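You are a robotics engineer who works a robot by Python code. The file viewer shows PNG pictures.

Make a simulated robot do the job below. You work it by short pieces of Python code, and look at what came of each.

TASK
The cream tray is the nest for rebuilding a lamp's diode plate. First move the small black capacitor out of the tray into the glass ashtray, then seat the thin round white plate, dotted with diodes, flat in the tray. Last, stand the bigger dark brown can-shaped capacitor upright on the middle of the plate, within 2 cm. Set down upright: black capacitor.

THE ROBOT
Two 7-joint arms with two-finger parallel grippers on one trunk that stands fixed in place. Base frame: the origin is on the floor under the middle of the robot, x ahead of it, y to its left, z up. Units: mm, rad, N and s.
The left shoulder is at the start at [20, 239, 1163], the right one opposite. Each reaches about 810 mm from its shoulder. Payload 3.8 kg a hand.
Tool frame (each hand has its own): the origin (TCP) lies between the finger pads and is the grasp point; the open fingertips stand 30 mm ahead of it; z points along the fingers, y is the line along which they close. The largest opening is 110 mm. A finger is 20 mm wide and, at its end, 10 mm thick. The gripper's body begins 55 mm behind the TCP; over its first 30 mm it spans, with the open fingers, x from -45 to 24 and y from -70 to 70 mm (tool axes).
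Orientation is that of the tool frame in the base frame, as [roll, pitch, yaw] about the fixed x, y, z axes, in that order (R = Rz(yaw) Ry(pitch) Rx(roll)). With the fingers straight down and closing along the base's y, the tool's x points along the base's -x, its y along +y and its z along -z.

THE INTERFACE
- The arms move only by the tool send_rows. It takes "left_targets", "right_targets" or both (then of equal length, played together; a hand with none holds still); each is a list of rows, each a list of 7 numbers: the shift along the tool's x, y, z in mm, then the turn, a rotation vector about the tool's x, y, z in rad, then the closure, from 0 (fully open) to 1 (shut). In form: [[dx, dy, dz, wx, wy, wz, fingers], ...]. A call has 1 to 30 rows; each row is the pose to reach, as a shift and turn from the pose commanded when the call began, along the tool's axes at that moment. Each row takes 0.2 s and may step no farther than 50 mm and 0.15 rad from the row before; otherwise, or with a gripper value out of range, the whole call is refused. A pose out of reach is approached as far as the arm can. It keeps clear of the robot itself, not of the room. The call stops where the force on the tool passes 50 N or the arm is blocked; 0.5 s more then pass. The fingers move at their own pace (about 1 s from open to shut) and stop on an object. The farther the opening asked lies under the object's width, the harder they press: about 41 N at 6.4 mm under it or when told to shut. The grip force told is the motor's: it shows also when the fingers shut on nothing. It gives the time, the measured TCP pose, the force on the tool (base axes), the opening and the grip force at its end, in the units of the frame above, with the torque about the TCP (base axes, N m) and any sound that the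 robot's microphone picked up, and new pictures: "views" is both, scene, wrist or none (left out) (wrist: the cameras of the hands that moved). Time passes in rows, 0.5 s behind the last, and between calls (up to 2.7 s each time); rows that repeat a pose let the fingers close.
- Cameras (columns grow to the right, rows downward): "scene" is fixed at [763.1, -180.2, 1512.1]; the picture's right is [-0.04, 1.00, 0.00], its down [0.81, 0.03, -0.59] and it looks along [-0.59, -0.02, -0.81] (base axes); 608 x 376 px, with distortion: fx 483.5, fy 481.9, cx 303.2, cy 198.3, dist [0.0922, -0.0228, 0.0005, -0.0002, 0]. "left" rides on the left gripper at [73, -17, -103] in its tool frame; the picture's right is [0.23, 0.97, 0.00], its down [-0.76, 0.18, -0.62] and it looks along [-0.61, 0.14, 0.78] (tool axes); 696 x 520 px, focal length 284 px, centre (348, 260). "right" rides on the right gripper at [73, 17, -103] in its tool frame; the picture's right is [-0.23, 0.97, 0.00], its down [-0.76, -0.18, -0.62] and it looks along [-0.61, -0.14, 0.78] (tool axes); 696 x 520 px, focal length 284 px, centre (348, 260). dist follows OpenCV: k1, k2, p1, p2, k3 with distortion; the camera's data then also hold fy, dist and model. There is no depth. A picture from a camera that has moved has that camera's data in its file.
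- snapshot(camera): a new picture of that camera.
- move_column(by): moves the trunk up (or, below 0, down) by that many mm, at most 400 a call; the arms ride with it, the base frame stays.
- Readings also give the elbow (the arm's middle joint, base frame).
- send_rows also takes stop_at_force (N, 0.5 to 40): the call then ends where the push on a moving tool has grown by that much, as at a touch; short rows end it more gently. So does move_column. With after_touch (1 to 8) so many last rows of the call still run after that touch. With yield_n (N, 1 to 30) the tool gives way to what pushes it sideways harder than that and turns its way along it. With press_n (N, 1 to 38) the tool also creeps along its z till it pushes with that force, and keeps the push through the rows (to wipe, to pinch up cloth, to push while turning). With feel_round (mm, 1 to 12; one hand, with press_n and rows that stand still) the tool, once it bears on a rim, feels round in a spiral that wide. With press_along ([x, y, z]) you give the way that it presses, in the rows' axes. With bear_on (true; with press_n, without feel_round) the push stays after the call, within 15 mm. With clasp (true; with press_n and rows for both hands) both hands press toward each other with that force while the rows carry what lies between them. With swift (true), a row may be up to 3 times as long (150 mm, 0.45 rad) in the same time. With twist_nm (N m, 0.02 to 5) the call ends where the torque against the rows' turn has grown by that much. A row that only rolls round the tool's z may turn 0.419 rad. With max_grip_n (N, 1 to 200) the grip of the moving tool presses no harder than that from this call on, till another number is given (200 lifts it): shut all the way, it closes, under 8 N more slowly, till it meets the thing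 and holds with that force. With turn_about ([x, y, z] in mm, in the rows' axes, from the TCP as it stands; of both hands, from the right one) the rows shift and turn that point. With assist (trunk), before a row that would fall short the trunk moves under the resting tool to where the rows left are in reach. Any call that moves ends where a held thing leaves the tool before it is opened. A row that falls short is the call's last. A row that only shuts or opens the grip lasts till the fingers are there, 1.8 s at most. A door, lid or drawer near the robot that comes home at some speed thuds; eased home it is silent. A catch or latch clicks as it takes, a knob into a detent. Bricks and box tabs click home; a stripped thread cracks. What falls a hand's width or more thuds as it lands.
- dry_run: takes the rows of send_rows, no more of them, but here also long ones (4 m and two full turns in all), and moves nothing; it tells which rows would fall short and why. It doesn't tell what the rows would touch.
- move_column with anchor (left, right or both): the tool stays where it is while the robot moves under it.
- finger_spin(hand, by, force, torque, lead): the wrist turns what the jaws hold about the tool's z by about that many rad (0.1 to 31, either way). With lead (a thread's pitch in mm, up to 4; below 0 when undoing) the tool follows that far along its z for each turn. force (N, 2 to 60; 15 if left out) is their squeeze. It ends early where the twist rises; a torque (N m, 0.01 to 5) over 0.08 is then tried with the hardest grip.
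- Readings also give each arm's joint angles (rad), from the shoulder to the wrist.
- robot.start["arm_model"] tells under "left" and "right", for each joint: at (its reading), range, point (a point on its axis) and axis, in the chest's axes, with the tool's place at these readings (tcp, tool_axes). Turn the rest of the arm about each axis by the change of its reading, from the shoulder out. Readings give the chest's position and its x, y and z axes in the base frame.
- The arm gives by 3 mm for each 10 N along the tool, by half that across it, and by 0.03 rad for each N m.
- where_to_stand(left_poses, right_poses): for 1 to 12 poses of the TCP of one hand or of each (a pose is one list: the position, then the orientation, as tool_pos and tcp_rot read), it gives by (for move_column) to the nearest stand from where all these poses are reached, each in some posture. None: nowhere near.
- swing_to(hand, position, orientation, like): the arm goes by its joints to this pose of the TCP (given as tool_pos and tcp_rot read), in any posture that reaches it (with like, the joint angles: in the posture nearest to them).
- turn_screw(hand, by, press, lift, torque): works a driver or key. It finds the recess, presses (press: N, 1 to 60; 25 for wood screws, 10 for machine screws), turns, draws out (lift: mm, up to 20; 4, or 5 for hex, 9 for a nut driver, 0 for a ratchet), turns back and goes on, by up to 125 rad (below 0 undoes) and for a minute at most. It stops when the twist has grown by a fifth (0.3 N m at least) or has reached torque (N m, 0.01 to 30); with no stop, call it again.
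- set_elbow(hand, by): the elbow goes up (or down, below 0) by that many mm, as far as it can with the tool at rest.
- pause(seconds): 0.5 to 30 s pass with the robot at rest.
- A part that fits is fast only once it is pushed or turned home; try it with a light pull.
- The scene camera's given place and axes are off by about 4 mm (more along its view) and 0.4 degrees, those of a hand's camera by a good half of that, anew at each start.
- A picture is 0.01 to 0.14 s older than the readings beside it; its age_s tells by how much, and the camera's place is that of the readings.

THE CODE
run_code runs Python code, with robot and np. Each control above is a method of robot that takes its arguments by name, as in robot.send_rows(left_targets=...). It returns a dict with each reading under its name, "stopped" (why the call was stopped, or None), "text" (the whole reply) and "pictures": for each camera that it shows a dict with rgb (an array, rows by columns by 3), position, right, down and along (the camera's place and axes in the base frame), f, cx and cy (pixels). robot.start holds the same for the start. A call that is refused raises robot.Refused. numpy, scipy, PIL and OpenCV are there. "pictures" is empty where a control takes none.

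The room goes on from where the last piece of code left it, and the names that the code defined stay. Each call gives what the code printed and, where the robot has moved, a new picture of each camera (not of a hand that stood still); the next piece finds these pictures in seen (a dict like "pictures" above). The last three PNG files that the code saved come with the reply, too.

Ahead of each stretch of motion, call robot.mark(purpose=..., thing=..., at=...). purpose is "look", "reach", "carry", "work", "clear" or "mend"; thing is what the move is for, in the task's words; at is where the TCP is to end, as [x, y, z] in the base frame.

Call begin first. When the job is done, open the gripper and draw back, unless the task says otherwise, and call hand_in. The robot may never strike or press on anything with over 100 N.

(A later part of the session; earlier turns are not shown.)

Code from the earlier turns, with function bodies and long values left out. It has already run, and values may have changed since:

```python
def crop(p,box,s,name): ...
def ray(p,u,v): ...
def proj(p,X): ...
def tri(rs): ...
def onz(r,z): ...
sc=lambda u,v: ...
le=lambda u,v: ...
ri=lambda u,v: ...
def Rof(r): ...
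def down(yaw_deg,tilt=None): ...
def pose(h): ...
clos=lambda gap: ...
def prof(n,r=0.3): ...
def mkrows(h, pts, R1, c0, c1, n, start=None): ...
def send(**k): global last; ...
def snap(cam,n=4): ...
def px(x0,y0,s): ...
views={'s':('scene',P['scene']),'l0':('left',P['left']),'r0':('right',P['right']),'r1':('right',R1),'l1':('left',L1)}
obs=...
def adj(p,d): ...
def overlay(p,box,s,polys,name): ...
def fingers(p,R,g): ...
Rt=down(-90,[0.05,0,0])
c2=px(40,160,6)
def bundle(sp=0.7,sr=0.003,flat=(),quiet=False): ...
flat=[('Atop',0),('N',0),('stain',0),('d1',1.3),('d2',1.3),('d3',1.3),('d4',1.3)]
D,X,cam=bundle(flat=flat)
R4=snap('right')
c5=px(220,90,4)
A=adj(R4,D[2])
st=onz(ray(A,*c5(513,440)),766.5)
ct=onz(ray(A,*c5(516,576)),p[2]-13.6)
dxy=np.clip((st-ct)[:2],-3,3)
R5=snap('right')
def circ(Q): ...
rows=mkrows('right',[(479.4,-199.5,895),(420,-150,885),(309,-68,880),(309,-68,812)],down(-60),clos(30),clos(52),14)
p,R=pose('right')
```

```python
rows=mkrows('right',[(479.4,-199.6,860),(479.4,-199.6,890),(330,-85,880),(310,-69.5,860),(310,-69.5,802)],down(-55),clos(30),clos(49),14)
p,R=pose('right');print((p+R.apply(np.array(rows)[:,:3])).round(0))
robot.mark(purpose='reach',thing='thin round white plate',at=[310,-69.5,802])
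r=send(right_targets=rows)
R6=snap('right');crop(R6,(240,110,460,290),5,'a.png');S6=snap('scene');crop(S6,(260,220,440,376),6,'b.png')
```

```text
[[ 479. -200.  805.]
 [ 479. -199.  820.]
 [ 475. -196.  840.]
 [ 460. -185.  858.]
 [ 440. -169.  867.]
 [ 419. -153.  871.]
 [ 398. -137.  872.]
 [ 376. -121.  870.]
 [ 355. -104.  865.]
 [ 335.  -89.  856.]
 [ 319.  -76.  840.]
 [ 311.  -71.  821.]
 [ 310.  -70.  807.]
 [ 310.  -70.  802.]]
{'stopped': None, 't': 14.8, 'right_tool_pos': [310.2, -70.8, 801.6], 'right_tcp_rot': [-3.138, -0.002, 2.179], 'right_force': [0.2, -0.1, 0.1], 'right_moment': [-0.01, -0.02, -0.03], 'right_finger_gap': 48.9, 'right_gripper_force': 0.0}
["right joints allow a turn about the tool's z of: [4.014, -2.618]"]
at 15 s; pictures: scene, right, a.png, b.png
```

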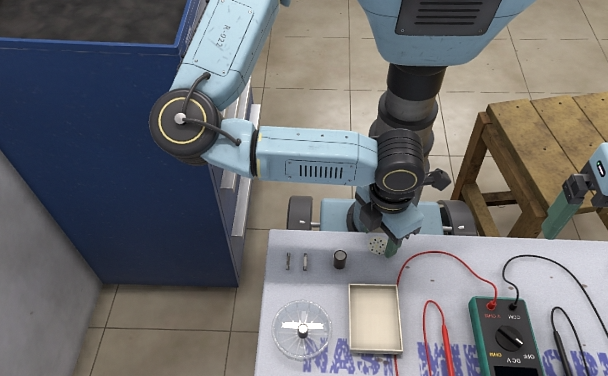

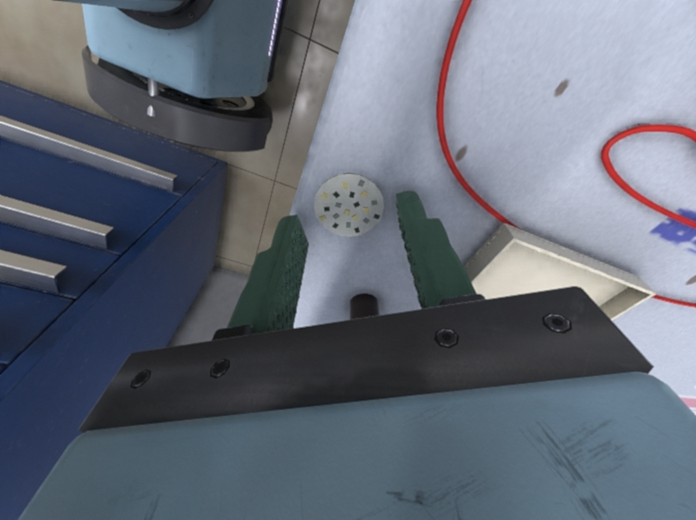

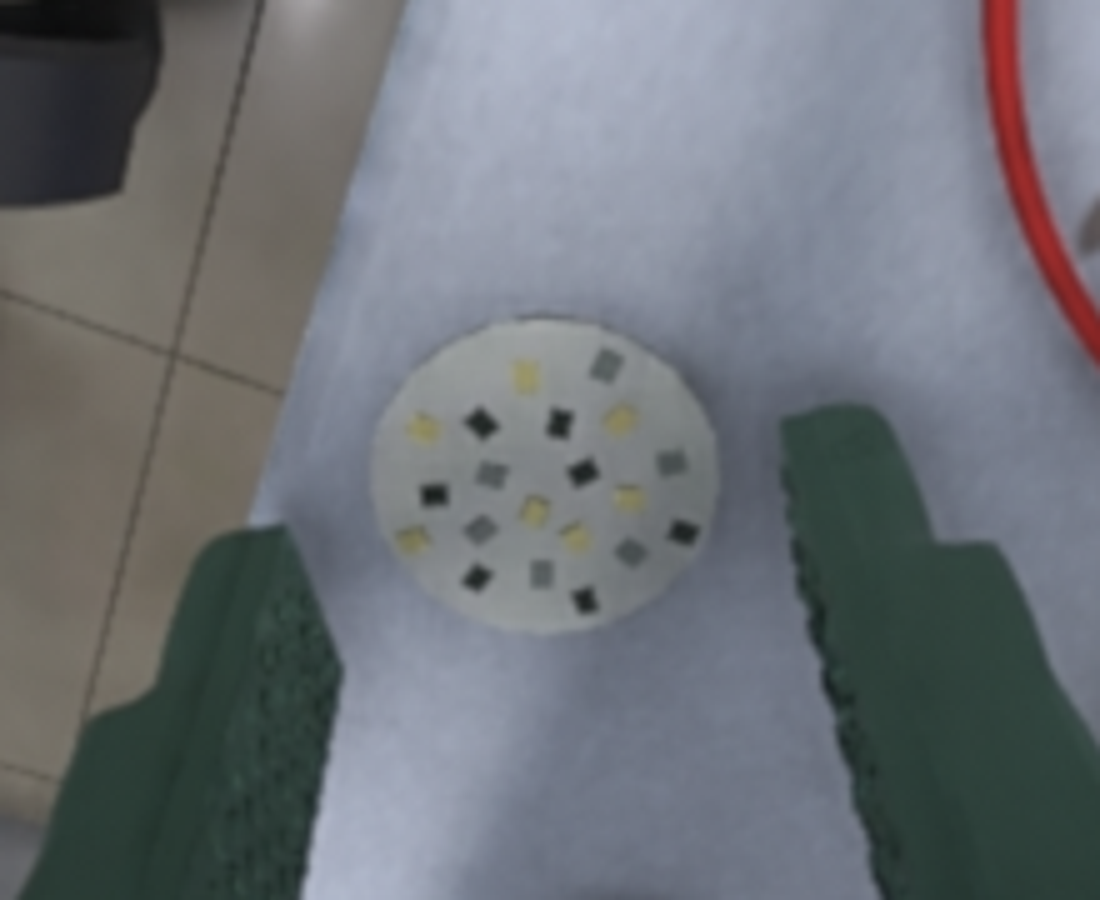

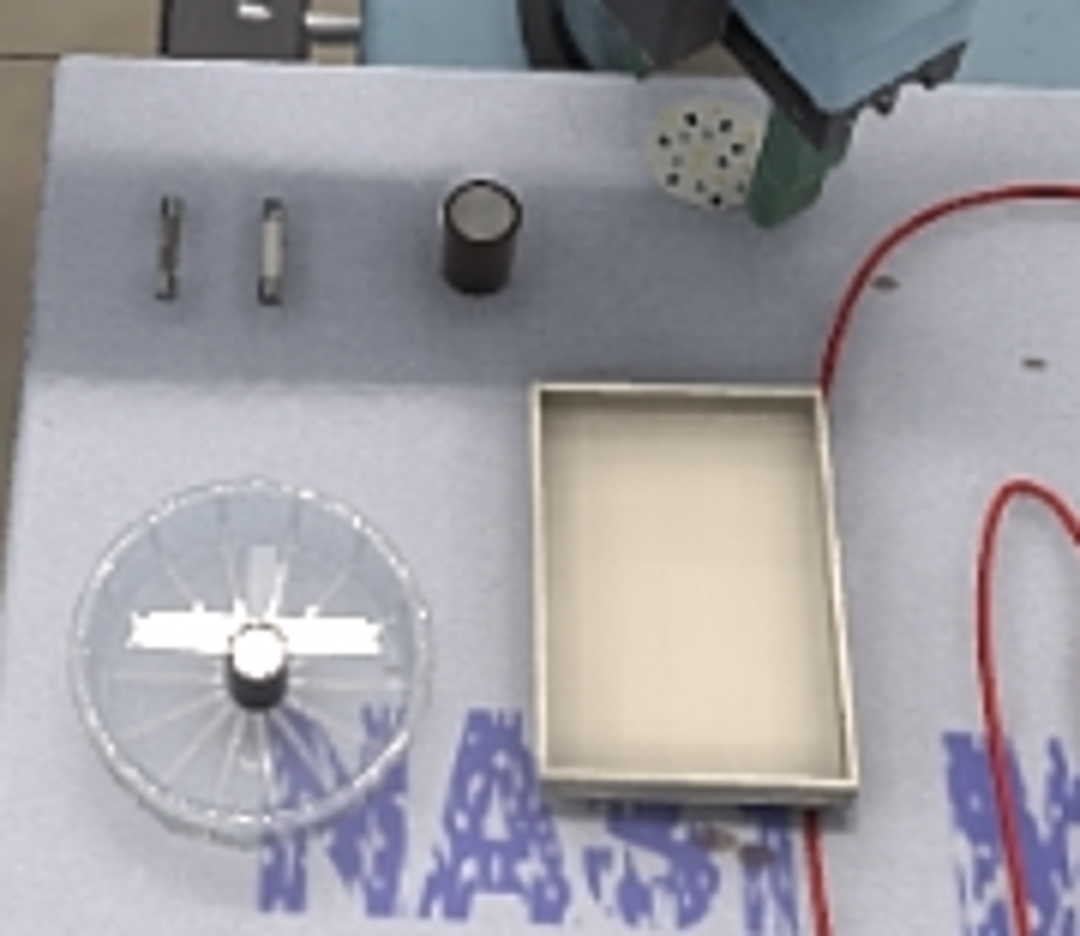

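```python
views['r6']=('right',R6);c6=px(240,110,5)
for n,uv in dict(d1=(683,532),d2=(585,600),d3=(434,494),d4=(560,423)).items(): obs[n]['r6']=c6(*uv)
D,X,cam=bundle(flat=flat)
p,R=pose('right');A=adj(R6,D[2])
def tool_ray(A,uv,p,R):
    o,d=ray(A,*uv);return R.inv().apply(o-p),R.inv().apply(d)
rim=[(370,470),(410,365),(540,320),(670,360),(720,470),(670,585),(550,635),(420,590)]
for z in (40,42,44): print(z,circ([onz(tool_ray(A,c6(*q),p,R),z) for q in rim]))
for q in [(286,524),(343,668),(779,420)]: print(onz(tool_ray(A,c6(*q),p,R),30))
print(circ([onz(ray(cam['r6'],*c6(*q)),X['d1'][2]-.2) for q in rim]))
print([onz(ray(cam['r6'],*c6(*q)),758.8) for q in [(408,0),(250,510)]])
print(R.as_matrix().round(4))
```

```text
rms 0.39
[[-2.4166  0.312  -0.2337  0.0013 -0.0045  0.0003]
 [-0.6354  2.1974 -1.1556 -0.0015 -0.0006  0.0013]
 [-0.9406 -2.6098  0.589   0.0005  0.0005  0.0002]]
l0 [-0.1753  0.1374 -0.1617 -0.0007 -0.0014  0.0005]
r0 [ 0.1868 -0.1279  0.0079  0.0009  0.0002 -0.0001]
r1 [-0.6937 -0.5996  0.0536  0.0009 -0.0004 -0.0013]
l1 [ 0.1164  0.0661  0.0547 -0.0001  0.001   0.0002]
r2 [ 0.3947  0.2775 -0.0516 -0.0001  0.0004  0.0012]
r3 [ 0.3935 -0.1297  0.0204 -0.0004  0.0011  0.0007]
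r6 [-0.3684  0.3379  0.0243 -0.001  -0.001  -0.0003]
black [ 449.8 -102.7  784.2]
tNR [ 396.  -124.   771.8]
tNL [396.  -46.3 775.5]
tFL [503.9 -46.2 777. ]
tFR [ 504.1 -123.9  772.9]
Atop [ 483.6 -142.2  758.3]
N [ 537.2 -194.6  758.5]
brown [ 349.6 -139.3  787.7]
d1 [326.8 -68.7 759.8]
d2 [319.9 -81.3 759.8]
d3 [298.7 -74.7 759.8]
d4 [308.5 -61.4 759.9]
stain [548.6 -32.4 758.7]
star [ 480.  -200.   766.1]
40 (array([2.7, 1.5]), np.float64(19.5), np.float64(0.28))
42 (array([1.7, 1.3]), np.float64(19.7), np.float64(0.27))
44 (array([0.7, 1.1]), np.float64(20.0), np.float64(0.28))
[  9.9 -24.4  30. ]
[ -9.  -24.4  30. ]
[ 9.8 27.2 30. ]
(array([309.9, -69.4]), np.float64(19.8), np.float64(0.27))
[array([280.2, -28.5, 758.8]), array([279.9, -85. , 758.8])]
[[-0.5714  0.8207 -0.0041]
 [ 0.8207  0.5714 -0.0004]
 [ 0.002  -0.0036 -1.    ]]
at 15 s; pictures: none, as the robot has not moved
```

```python
w=(R.inv()*down(-55)).as_rotvec();w[2]=0
rows=[]
for i,z in enumerate([3,6.5,9]+list(np.arange(10,19,1.0))):
    s=min(1,(i+1)/2);rows.append([1.2*s,0,float(z),*map(float,w*s),clos(49)])
robot.mark(purpose='reach',thing='thin round white plate',at=[309.6,-69.7,788.5])
r=send(right_targets=rows,stop_at_force=2.5)
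R7=snap('right');crop(R7,(240,110,460,290),5,'a.png')
```

```text
{'stopped': "stopped in row 12 (right hand): the force on the tool changed by as much as was asked; the commanded pose now lies on the row's line, as far along as the tool got", 't': 17.7, 'right_tool_pos': [311.9, -66.7, 788.0], 'right_tcp_rot': [3.139, 0.003, 2.176], 'right_force': [-0.3, 0.2, 0.4], 'right_moment': [0.01, 0.01, -0.01], 'right_finger_gap': 48.9, 'right_gripper_force': 0.3}
["right joints allow a turn about the tool's z of: [4.014, -2.618]", "stopped in row 12 (right hand): the force on the tool changed by as much as was asked; the commanded pose now lies on the row's line, as far along as the tool got"]
at 18 s; pictures: scene, right, a.png
```

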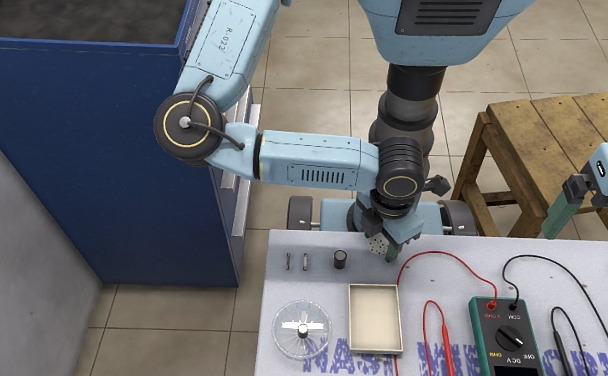

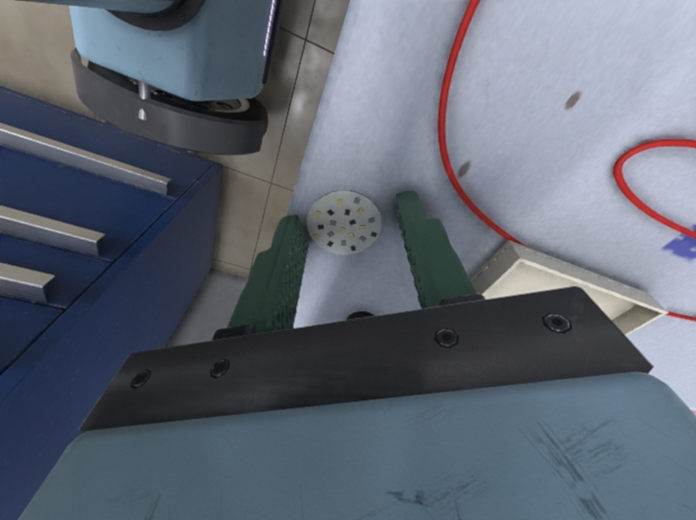

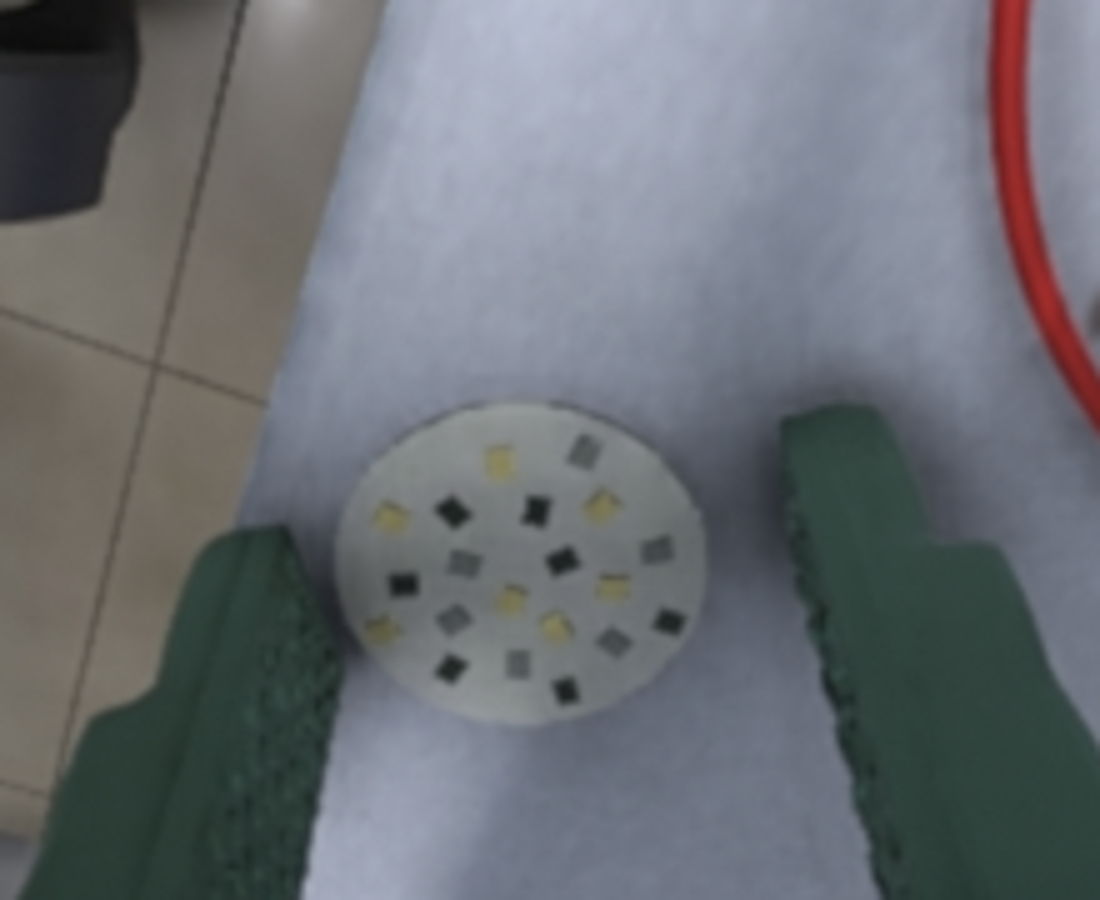

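```python
r=send(right_targets=[[0,0,0,0,0,0,clos(49)]]*2+[[0,0,0,0,0,0,1.0]],press_n=3,max_grip_n=14)
R8=snap('right');crop(R8,(240,110,460,290),5,'a.png')
```

```text
{'stopped': None, 't': 19.7, 'right_tool_pos': [311.6, -66.8, 787.9], 'right_tcp_rot': [3.141, 0.0, 2.176], 'right_force': [-0.4, -0.2, 3.1], 'right_moment': [-0.03, -0.06, 0.0], 'right_finger_gap': 37.1, 'right_gripper_force': 11.6}
["right joints allow a turn about the tool's z of: [4.014, -2.618]"]
at 20 s; pictures: scene, right, a.png
```

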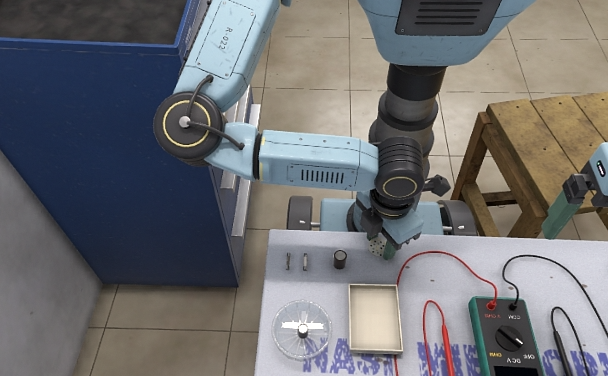

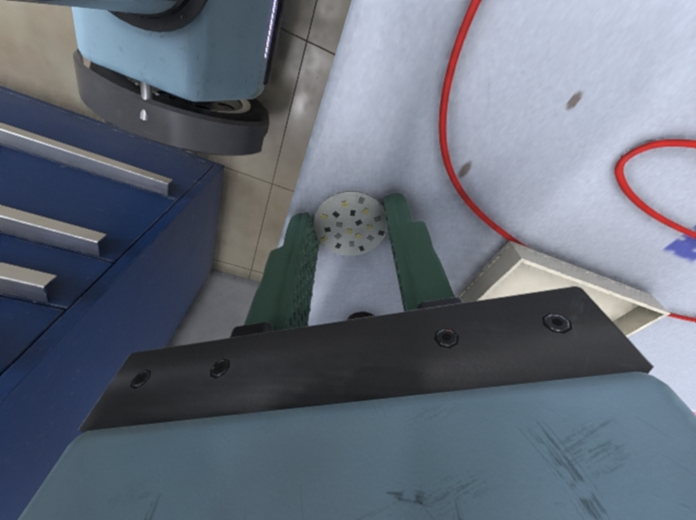

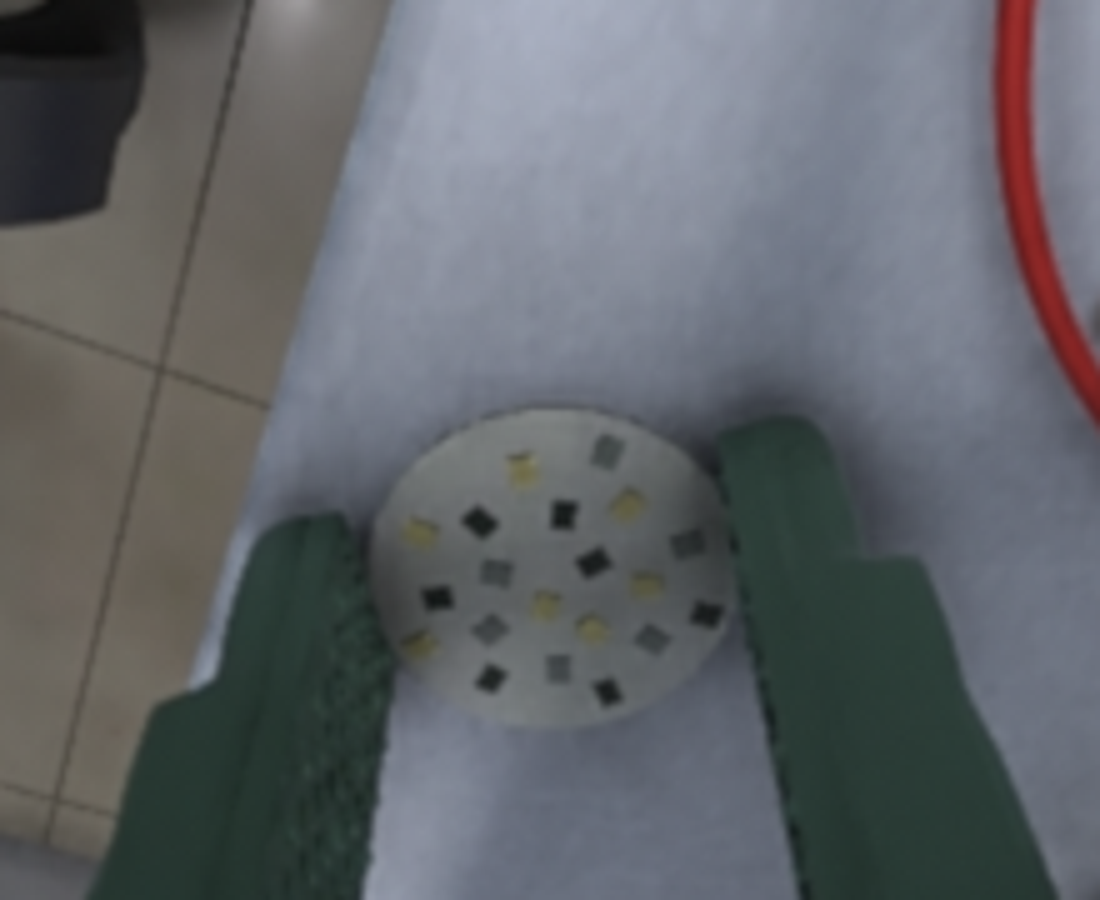

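```python
robot.mark(purpose='carry',thing='thin round white plate',at=[450,-87,792])
r=send(right_targets=[[0,0,-z,0,0,0,1.0] for z in (2,6,12)])
R9=snap('right');crop(R9,(240,110,460,290),5,'a.png')
```

```text
{'stopped': None, 't': 20.6, 'right_tool_pos': [311.2, -66.8, 796.5], 'right_tcp_rot': [3.139, 0.0, 2.177], 'right_force': [0.4, 0.8, 0.5], 'right_moment': [0.0, 0.0, -0.01], 'right_finger_gap': 37.1, 'right_gripper_force': 11.6}
["right joints allow a turn about the tool's z of: [4.014, -2.618]"]
at 21 s; pictures: scene, right, a.png
```

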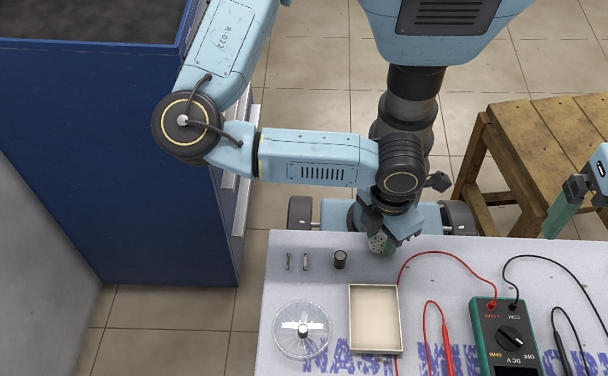

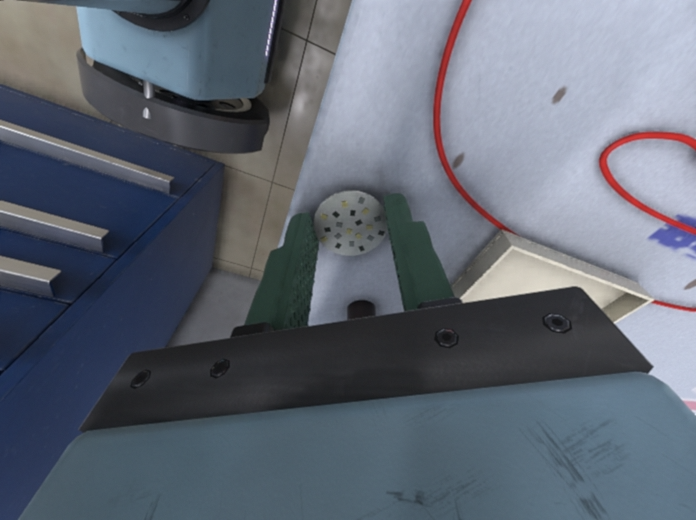

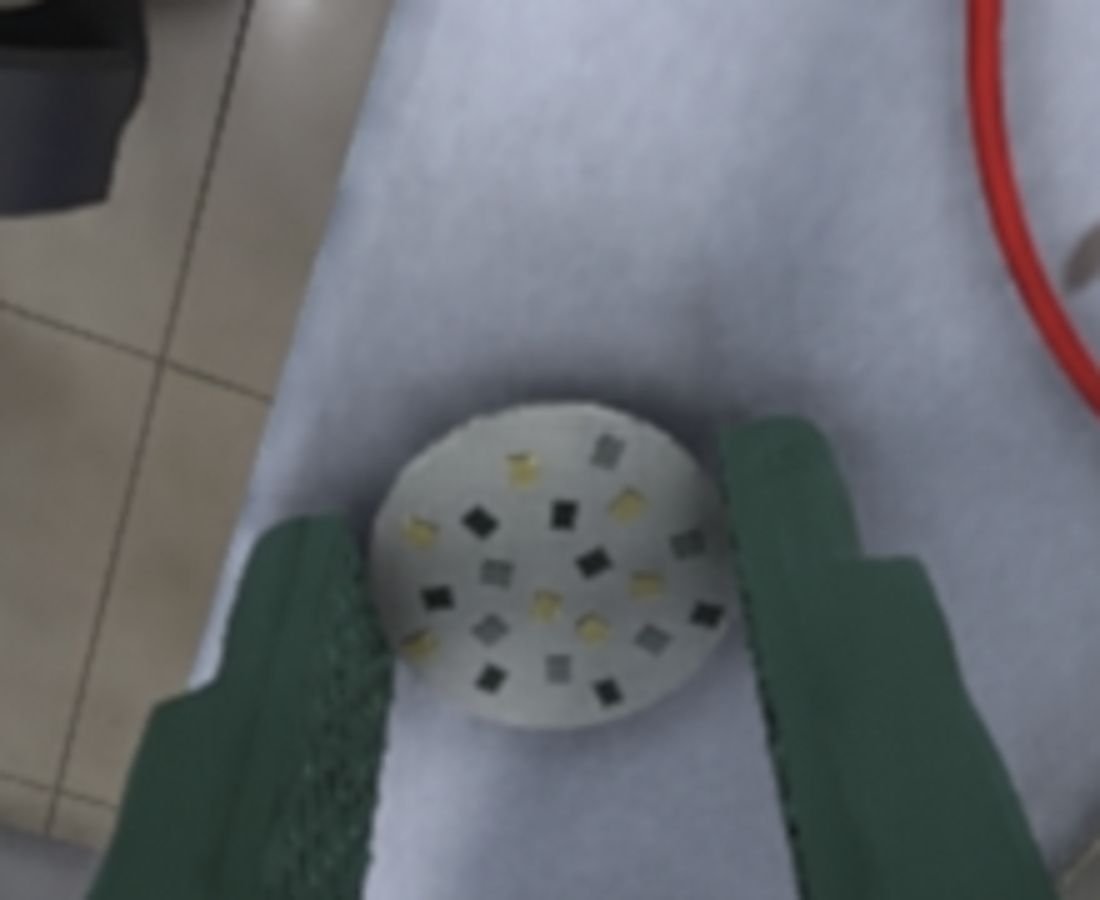

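```python
rows=mkrows('right',[(315,-68,845),(450,-85,865),(450,-86,803)],Rt,1,1,12)
p,R=pose('right');print((p+R.apply(np.array(rows)[:,:3])).round(0))
r=send(right_targets=rows)
R10=snap('right');crop(R10,(170,60,490,330),4,'a.png')
```

```text
[[312. -67. 801.]
 [317. -68. 811.]
 [328. -69. 823.]
 [345. -72. 832.]
 [363. -74. 838.]
 [381. -76. 841.]
 [400. -79. 842.]
 [419. -81. 839.]
 [436. -84. 831.]
 [447. -85. 818.]
 [450. -86. 807.]
 [450. -86. 803.]]
{'stopped': None, 't': 23.4, 'right_tool_pos': [450.6, -86.5, 801.7], 'right_tcp_rot': [-3.14, -0.045, 1.574], 'right_force': [0.2, -0.3, -1.1], 'right_moment': [-0.04, 0.0, -0.06], 'right_finger_gap': 37.1, 'right_gripper_force': 11.4}
["right joints allow a turn about the tool's z of: [4.014, -2.618]"]
at 23 s; pictures: scene, right, a.png
```

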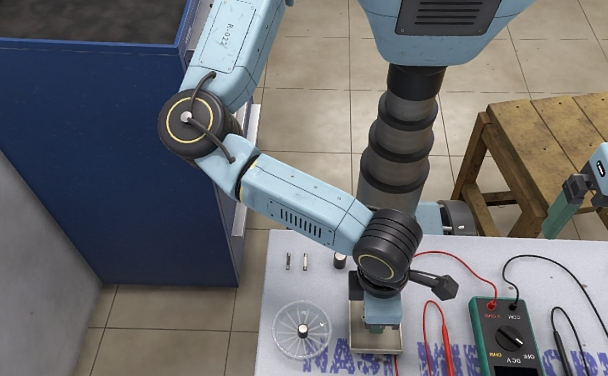

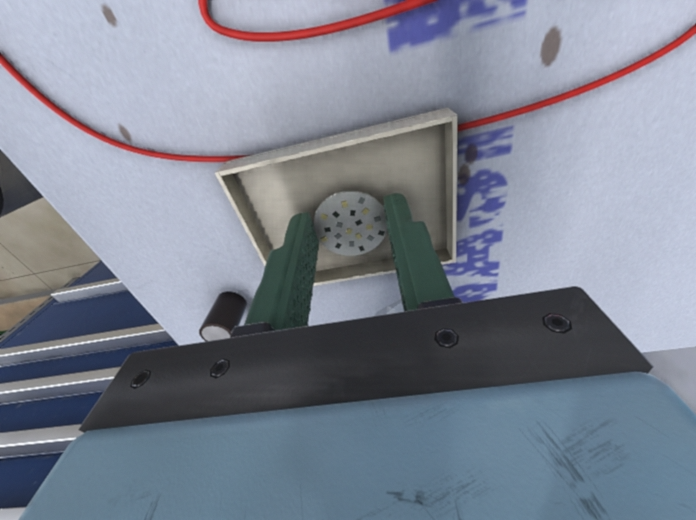

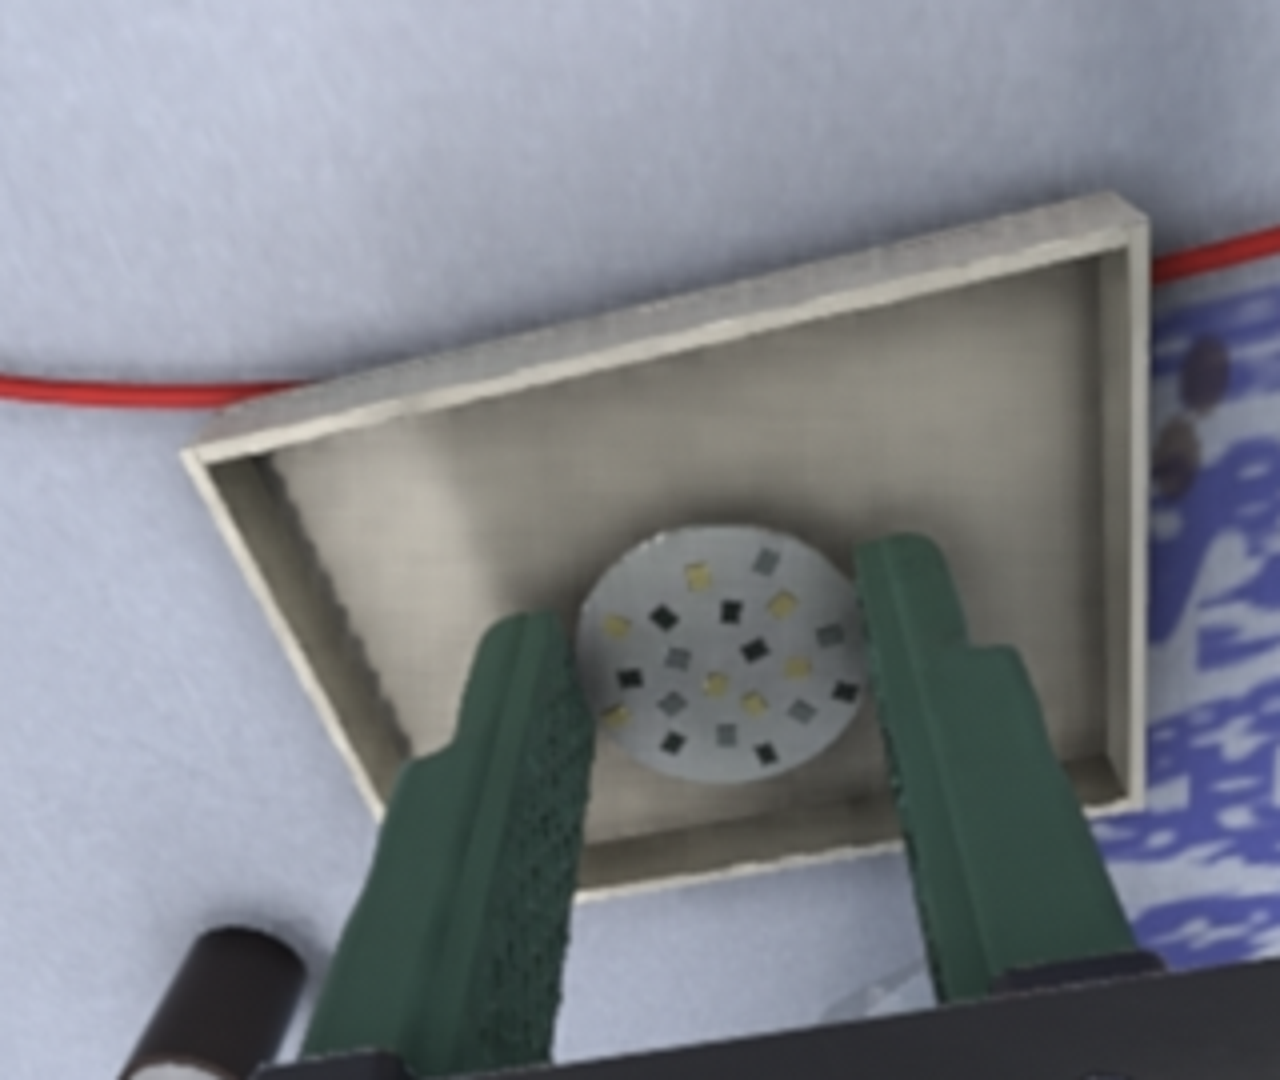

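```python
r=send(right_targets=[[0,0,float(z),0,0,0,1.0] for z in [2.5,5,7]+list(np.arange(8,17,1.0))],stop_at_force=2.0)
R11=snap('right');crop(R11,(170,60,490,330),4,'a.png')
```

```text
{'stopped': "stopped in row 11 (right hand): the force on the tool changed by as much as was asked; the commanded pose now lies on the row's line, as far along as the tool got", 't': 26.2, 'right_tool_pos': [448.4, -85.2, 792.1], 'right_tcp_rot': [-3.14, -0.045, 1.574], 'right_force': [0.4, -0.5, 1.0], 'right_moment': [-0.02, 0.01, 0.0], 'right_finger_gap': 37.1, 'right_gripper_force': 11.2}
["right joints allow a turn about the tool's z of: [4.014, -2.618]", "stopped in row 11 (right hand): the force on the tool changed by as much as was asked; the commanded pose now lies on the row's line, as far along as the tool got"]
at 26 s; pictures: scene, right, a.png
```

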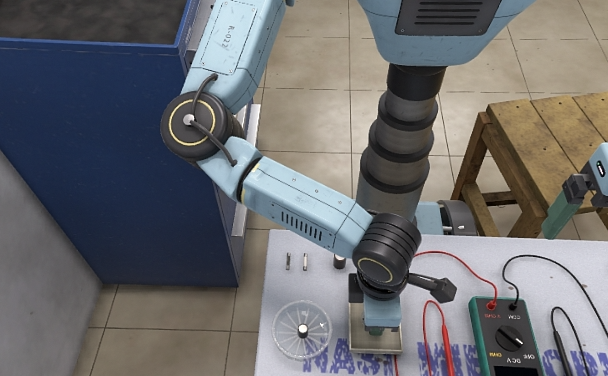

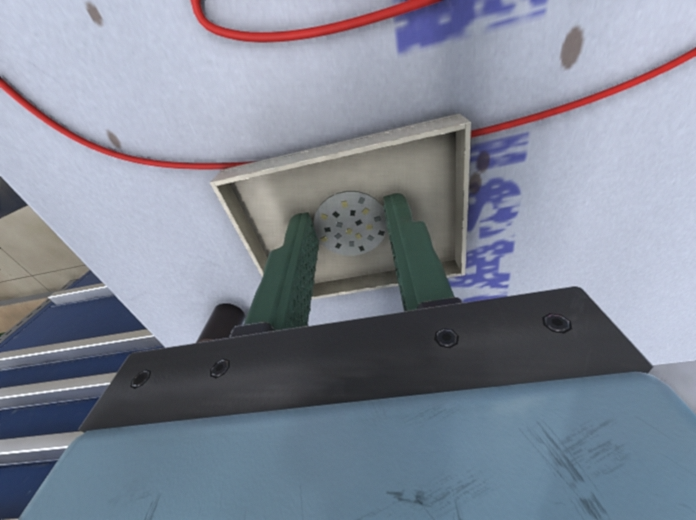

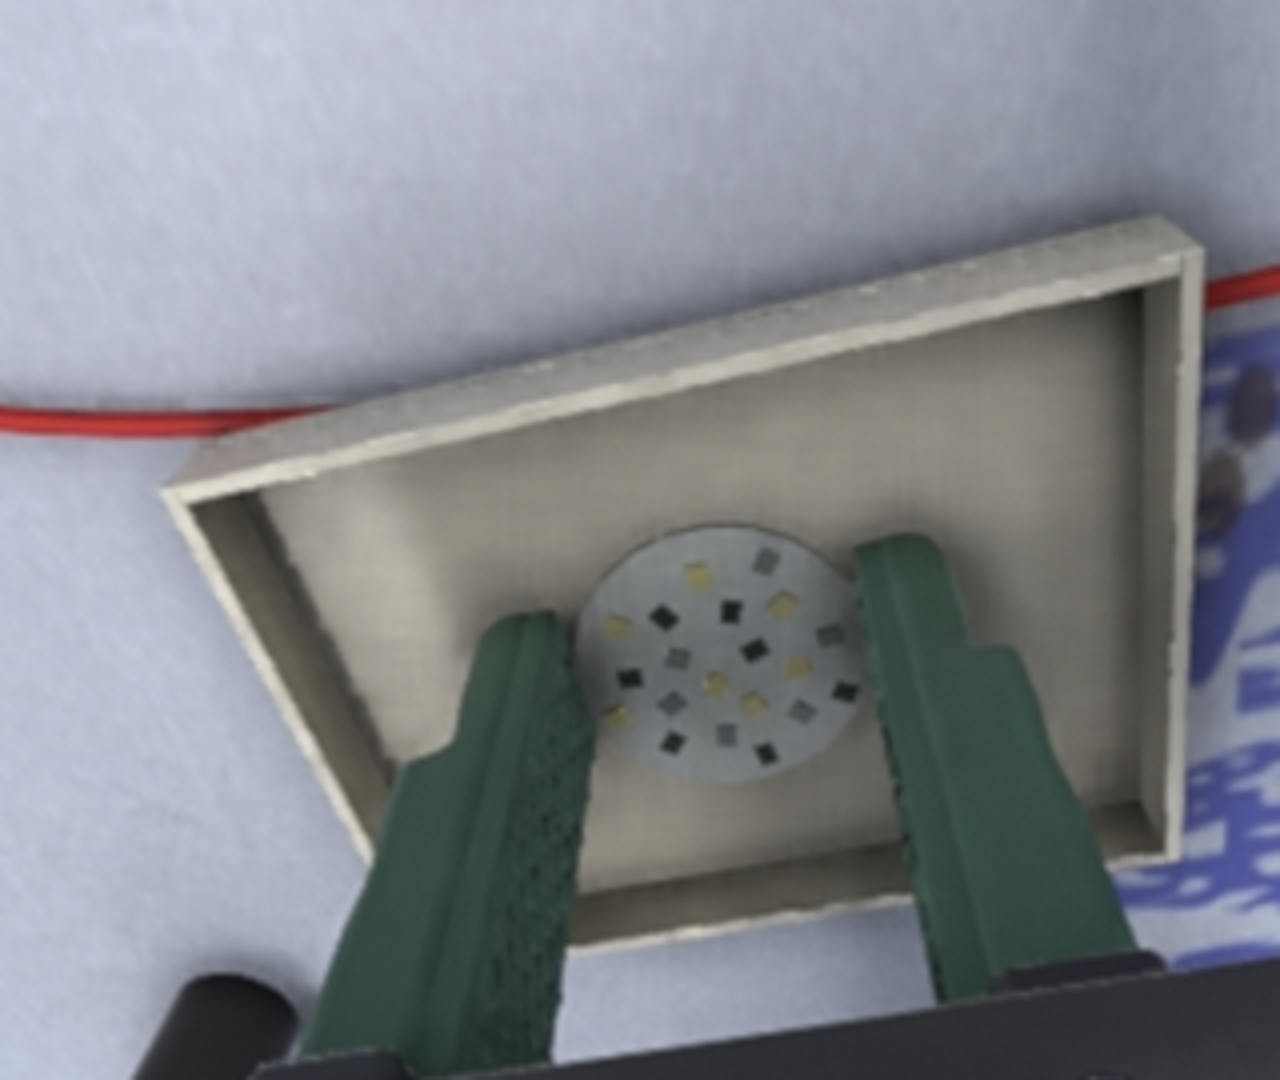

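```python
p_plate,R_plate=pose('right')
robot.mark(purpose='clear',thing='thin round white plate',at=[448.4,-85.2,793])
r=send(right_targets=[[0,0,-0.5,0,0,0,clos(48)]])
R12=snap('right');crop(R12,(170,60,490,330),4,'b.png')
if r['stopped'] is None and r['right_finger_gap']>44:
    rows=mkrows('right',[(448.4,-87,850),(440,-92,865),(349.3,-139,875),(349.3,-139,828)],down(-90),clos(48),clos(42),10)
    p,R=pose('right');print((p+R.apply(np.array(rows)[:,:3])).round(0))
    robot.mark(purpose='reach',thing='dark brown can-shaped capacitor',at=[349.3,-139,798])
    r=send(right_targets=rows)
    R13=snap('right');crop(R13,(240,110,460,290),5,'a.png')
```

```text
{'stopped': None, 't': 26.8, 'right_tool_pos': [448.3, -85.2, 792.2], 'right_tcp_rot': [-3.14, -0.045, 1.574], 'right_force': [0.5, -0.2, 1.0], 'right_moment': [0.04, 0.0, -0.01], 'right_finger_gap': 48.0, 'right_gripper_force': 0.0}
["right joints allow a turn about the tool's z of: [4.014, -2.618]"]
[[ 448.  -85.  798.]
 [ 448.  -86.  813.]
 [ 443.  -89.  834.]
 [ 430.  -97.  850.]
 [ 412. -106.  858.]
 [ 393. -116.  860.]
 [ 373. -127.  856.]
 [ 357. -135.  847.]
 [ 350. -139.  834.]
 [ 349. -139.  828.]]
{'stopped': None, 't': 29.1, 'right_tool_pos': [352.0, -139.9, 828.6], 'right_tcp_rot': [-3.137, -0.004, 1.575], 'right_force': [0.2, -0.1, -0.2], 'right_moment': [0.02, 0.03, -0.01], 'right_finger_gap': 41.9, 'right_gripper_force': 0.1}
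["right joints allow a turn about the tool's z of: [3.491, -2.793]"]
at 29 s; pictures: scene, right, b.png, a.png
```

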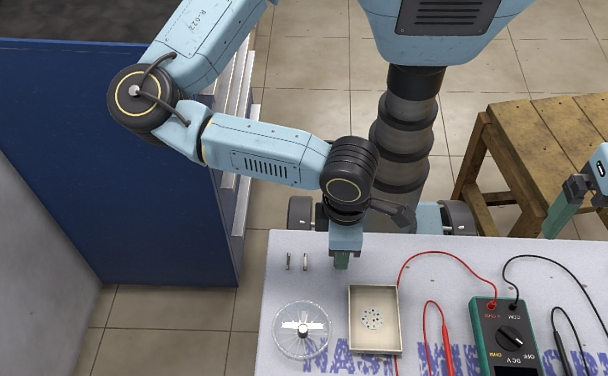

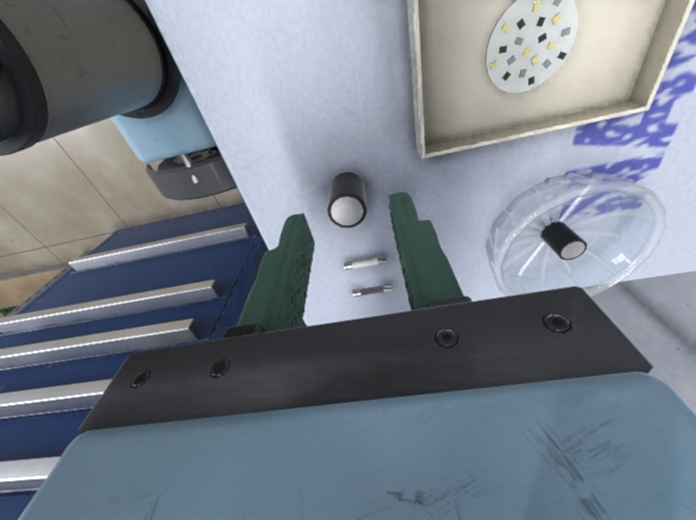

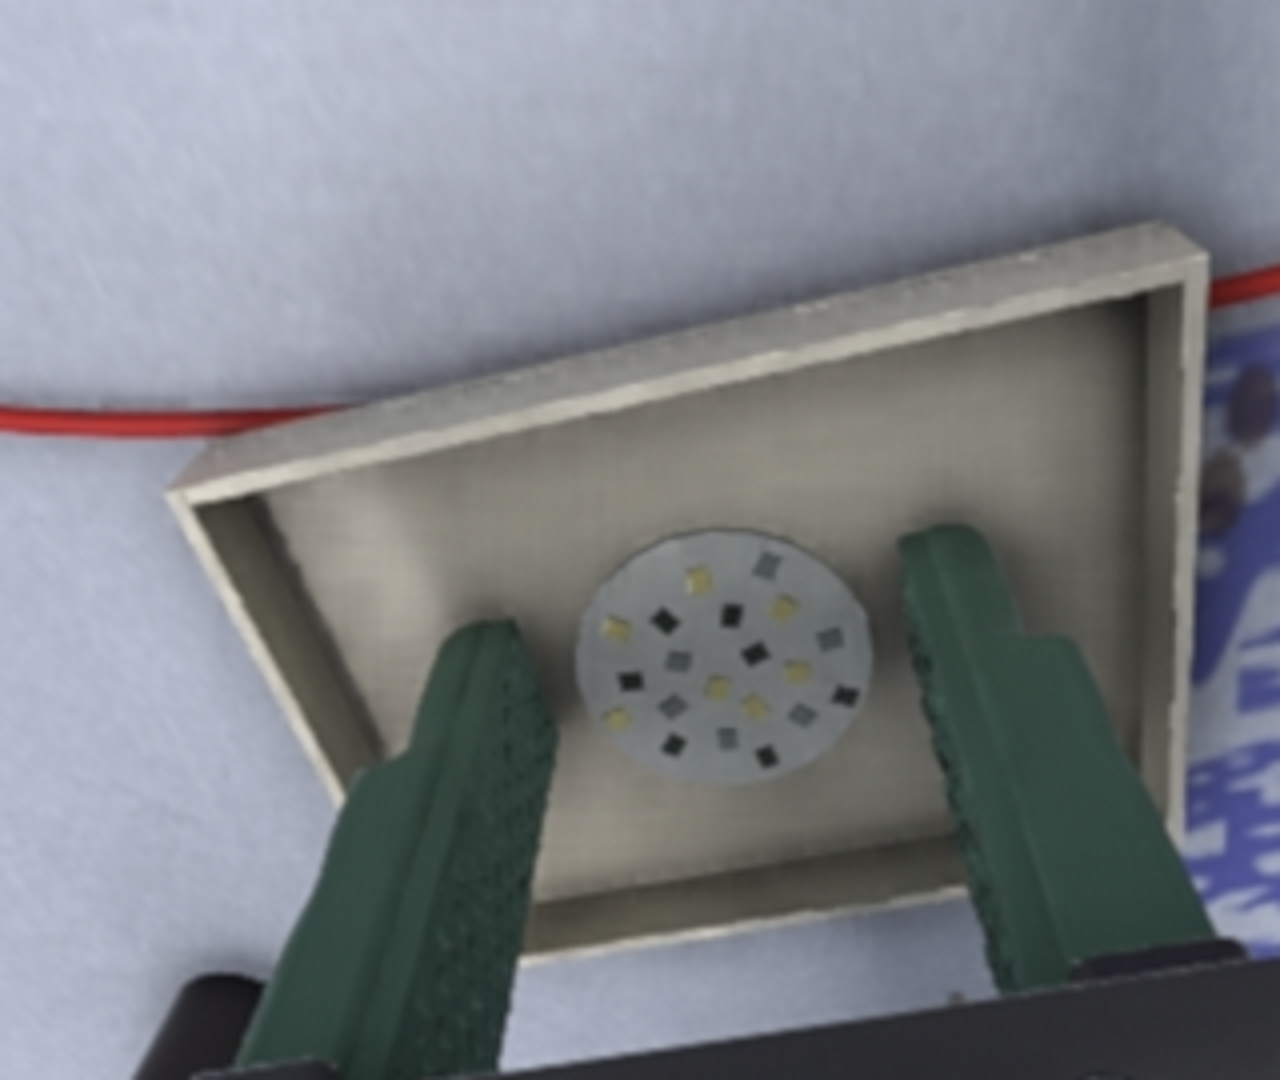

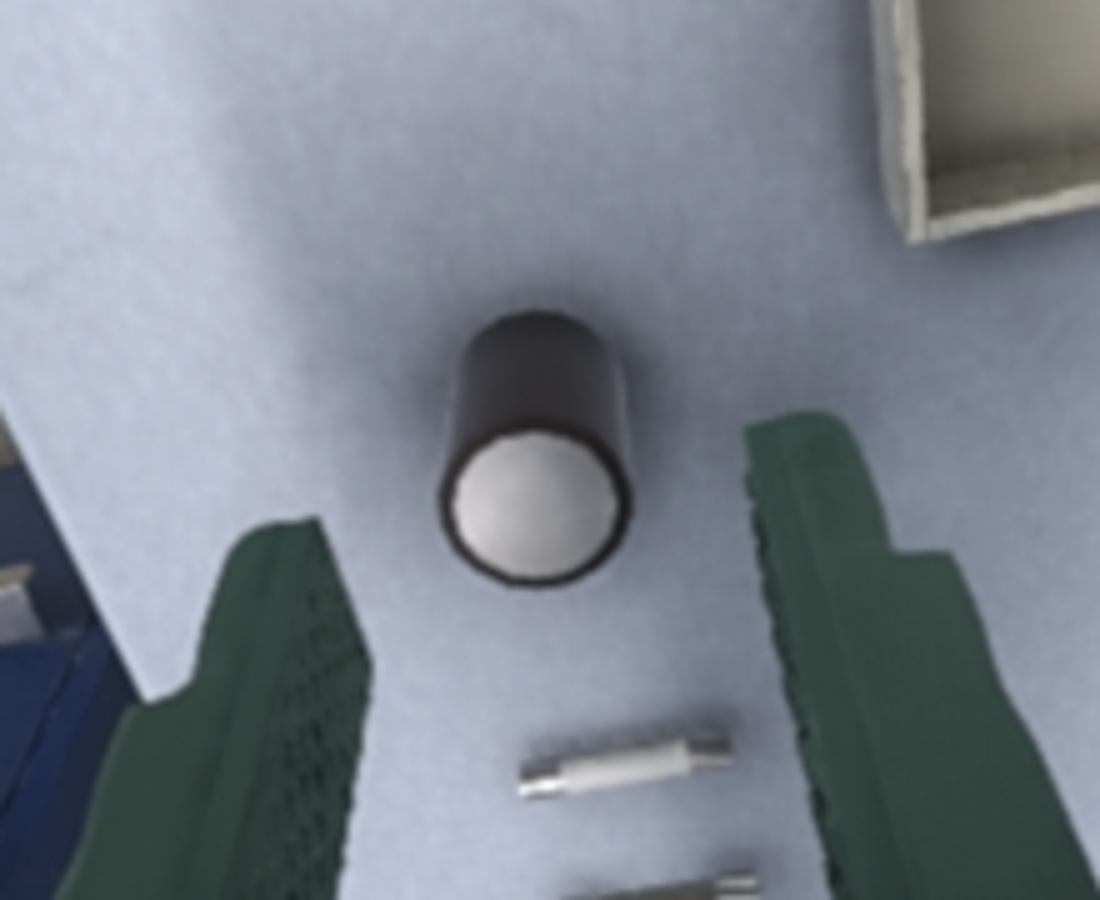

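```python
p,R=pose('right');A=adj(R13,D[2])
b=onz(ray(A,*c6(536,504)),787.7);print(b)
goal=np.array([b[0]-1.4,b[1]-0.4,799.])
S13=snap('scene');crop(S13,(260,220,440,376),6,'b.png')
r=send(right_targets=mkrows('right',[(goal[0],goal[1],818),goal],down(-90),clos(42),clos(36),5))
R14=snap('right');crop(R14,(240,110,460,290),5,'a.png')
```

```text
[ 350.3 -140.9  787.7]
{'stopped': None, 't': 30.6, 'right_tool_pos': [347.9, -139.7, 796.8], 'right_tcp_rot': [3.135, 0.001, 1.567], 'right_force': [-0.1, 0.0, 0.2], 'right_moment': [-0.01, -0.01, 0.01], 'right_finger_gap': 35.9, 'right_gripper_force': 0.0}
["right joints allow a turn about the tool's z of: [3.665, -2.967]"]
at 31 s; pictures: scene, right, b.png, a.png
```

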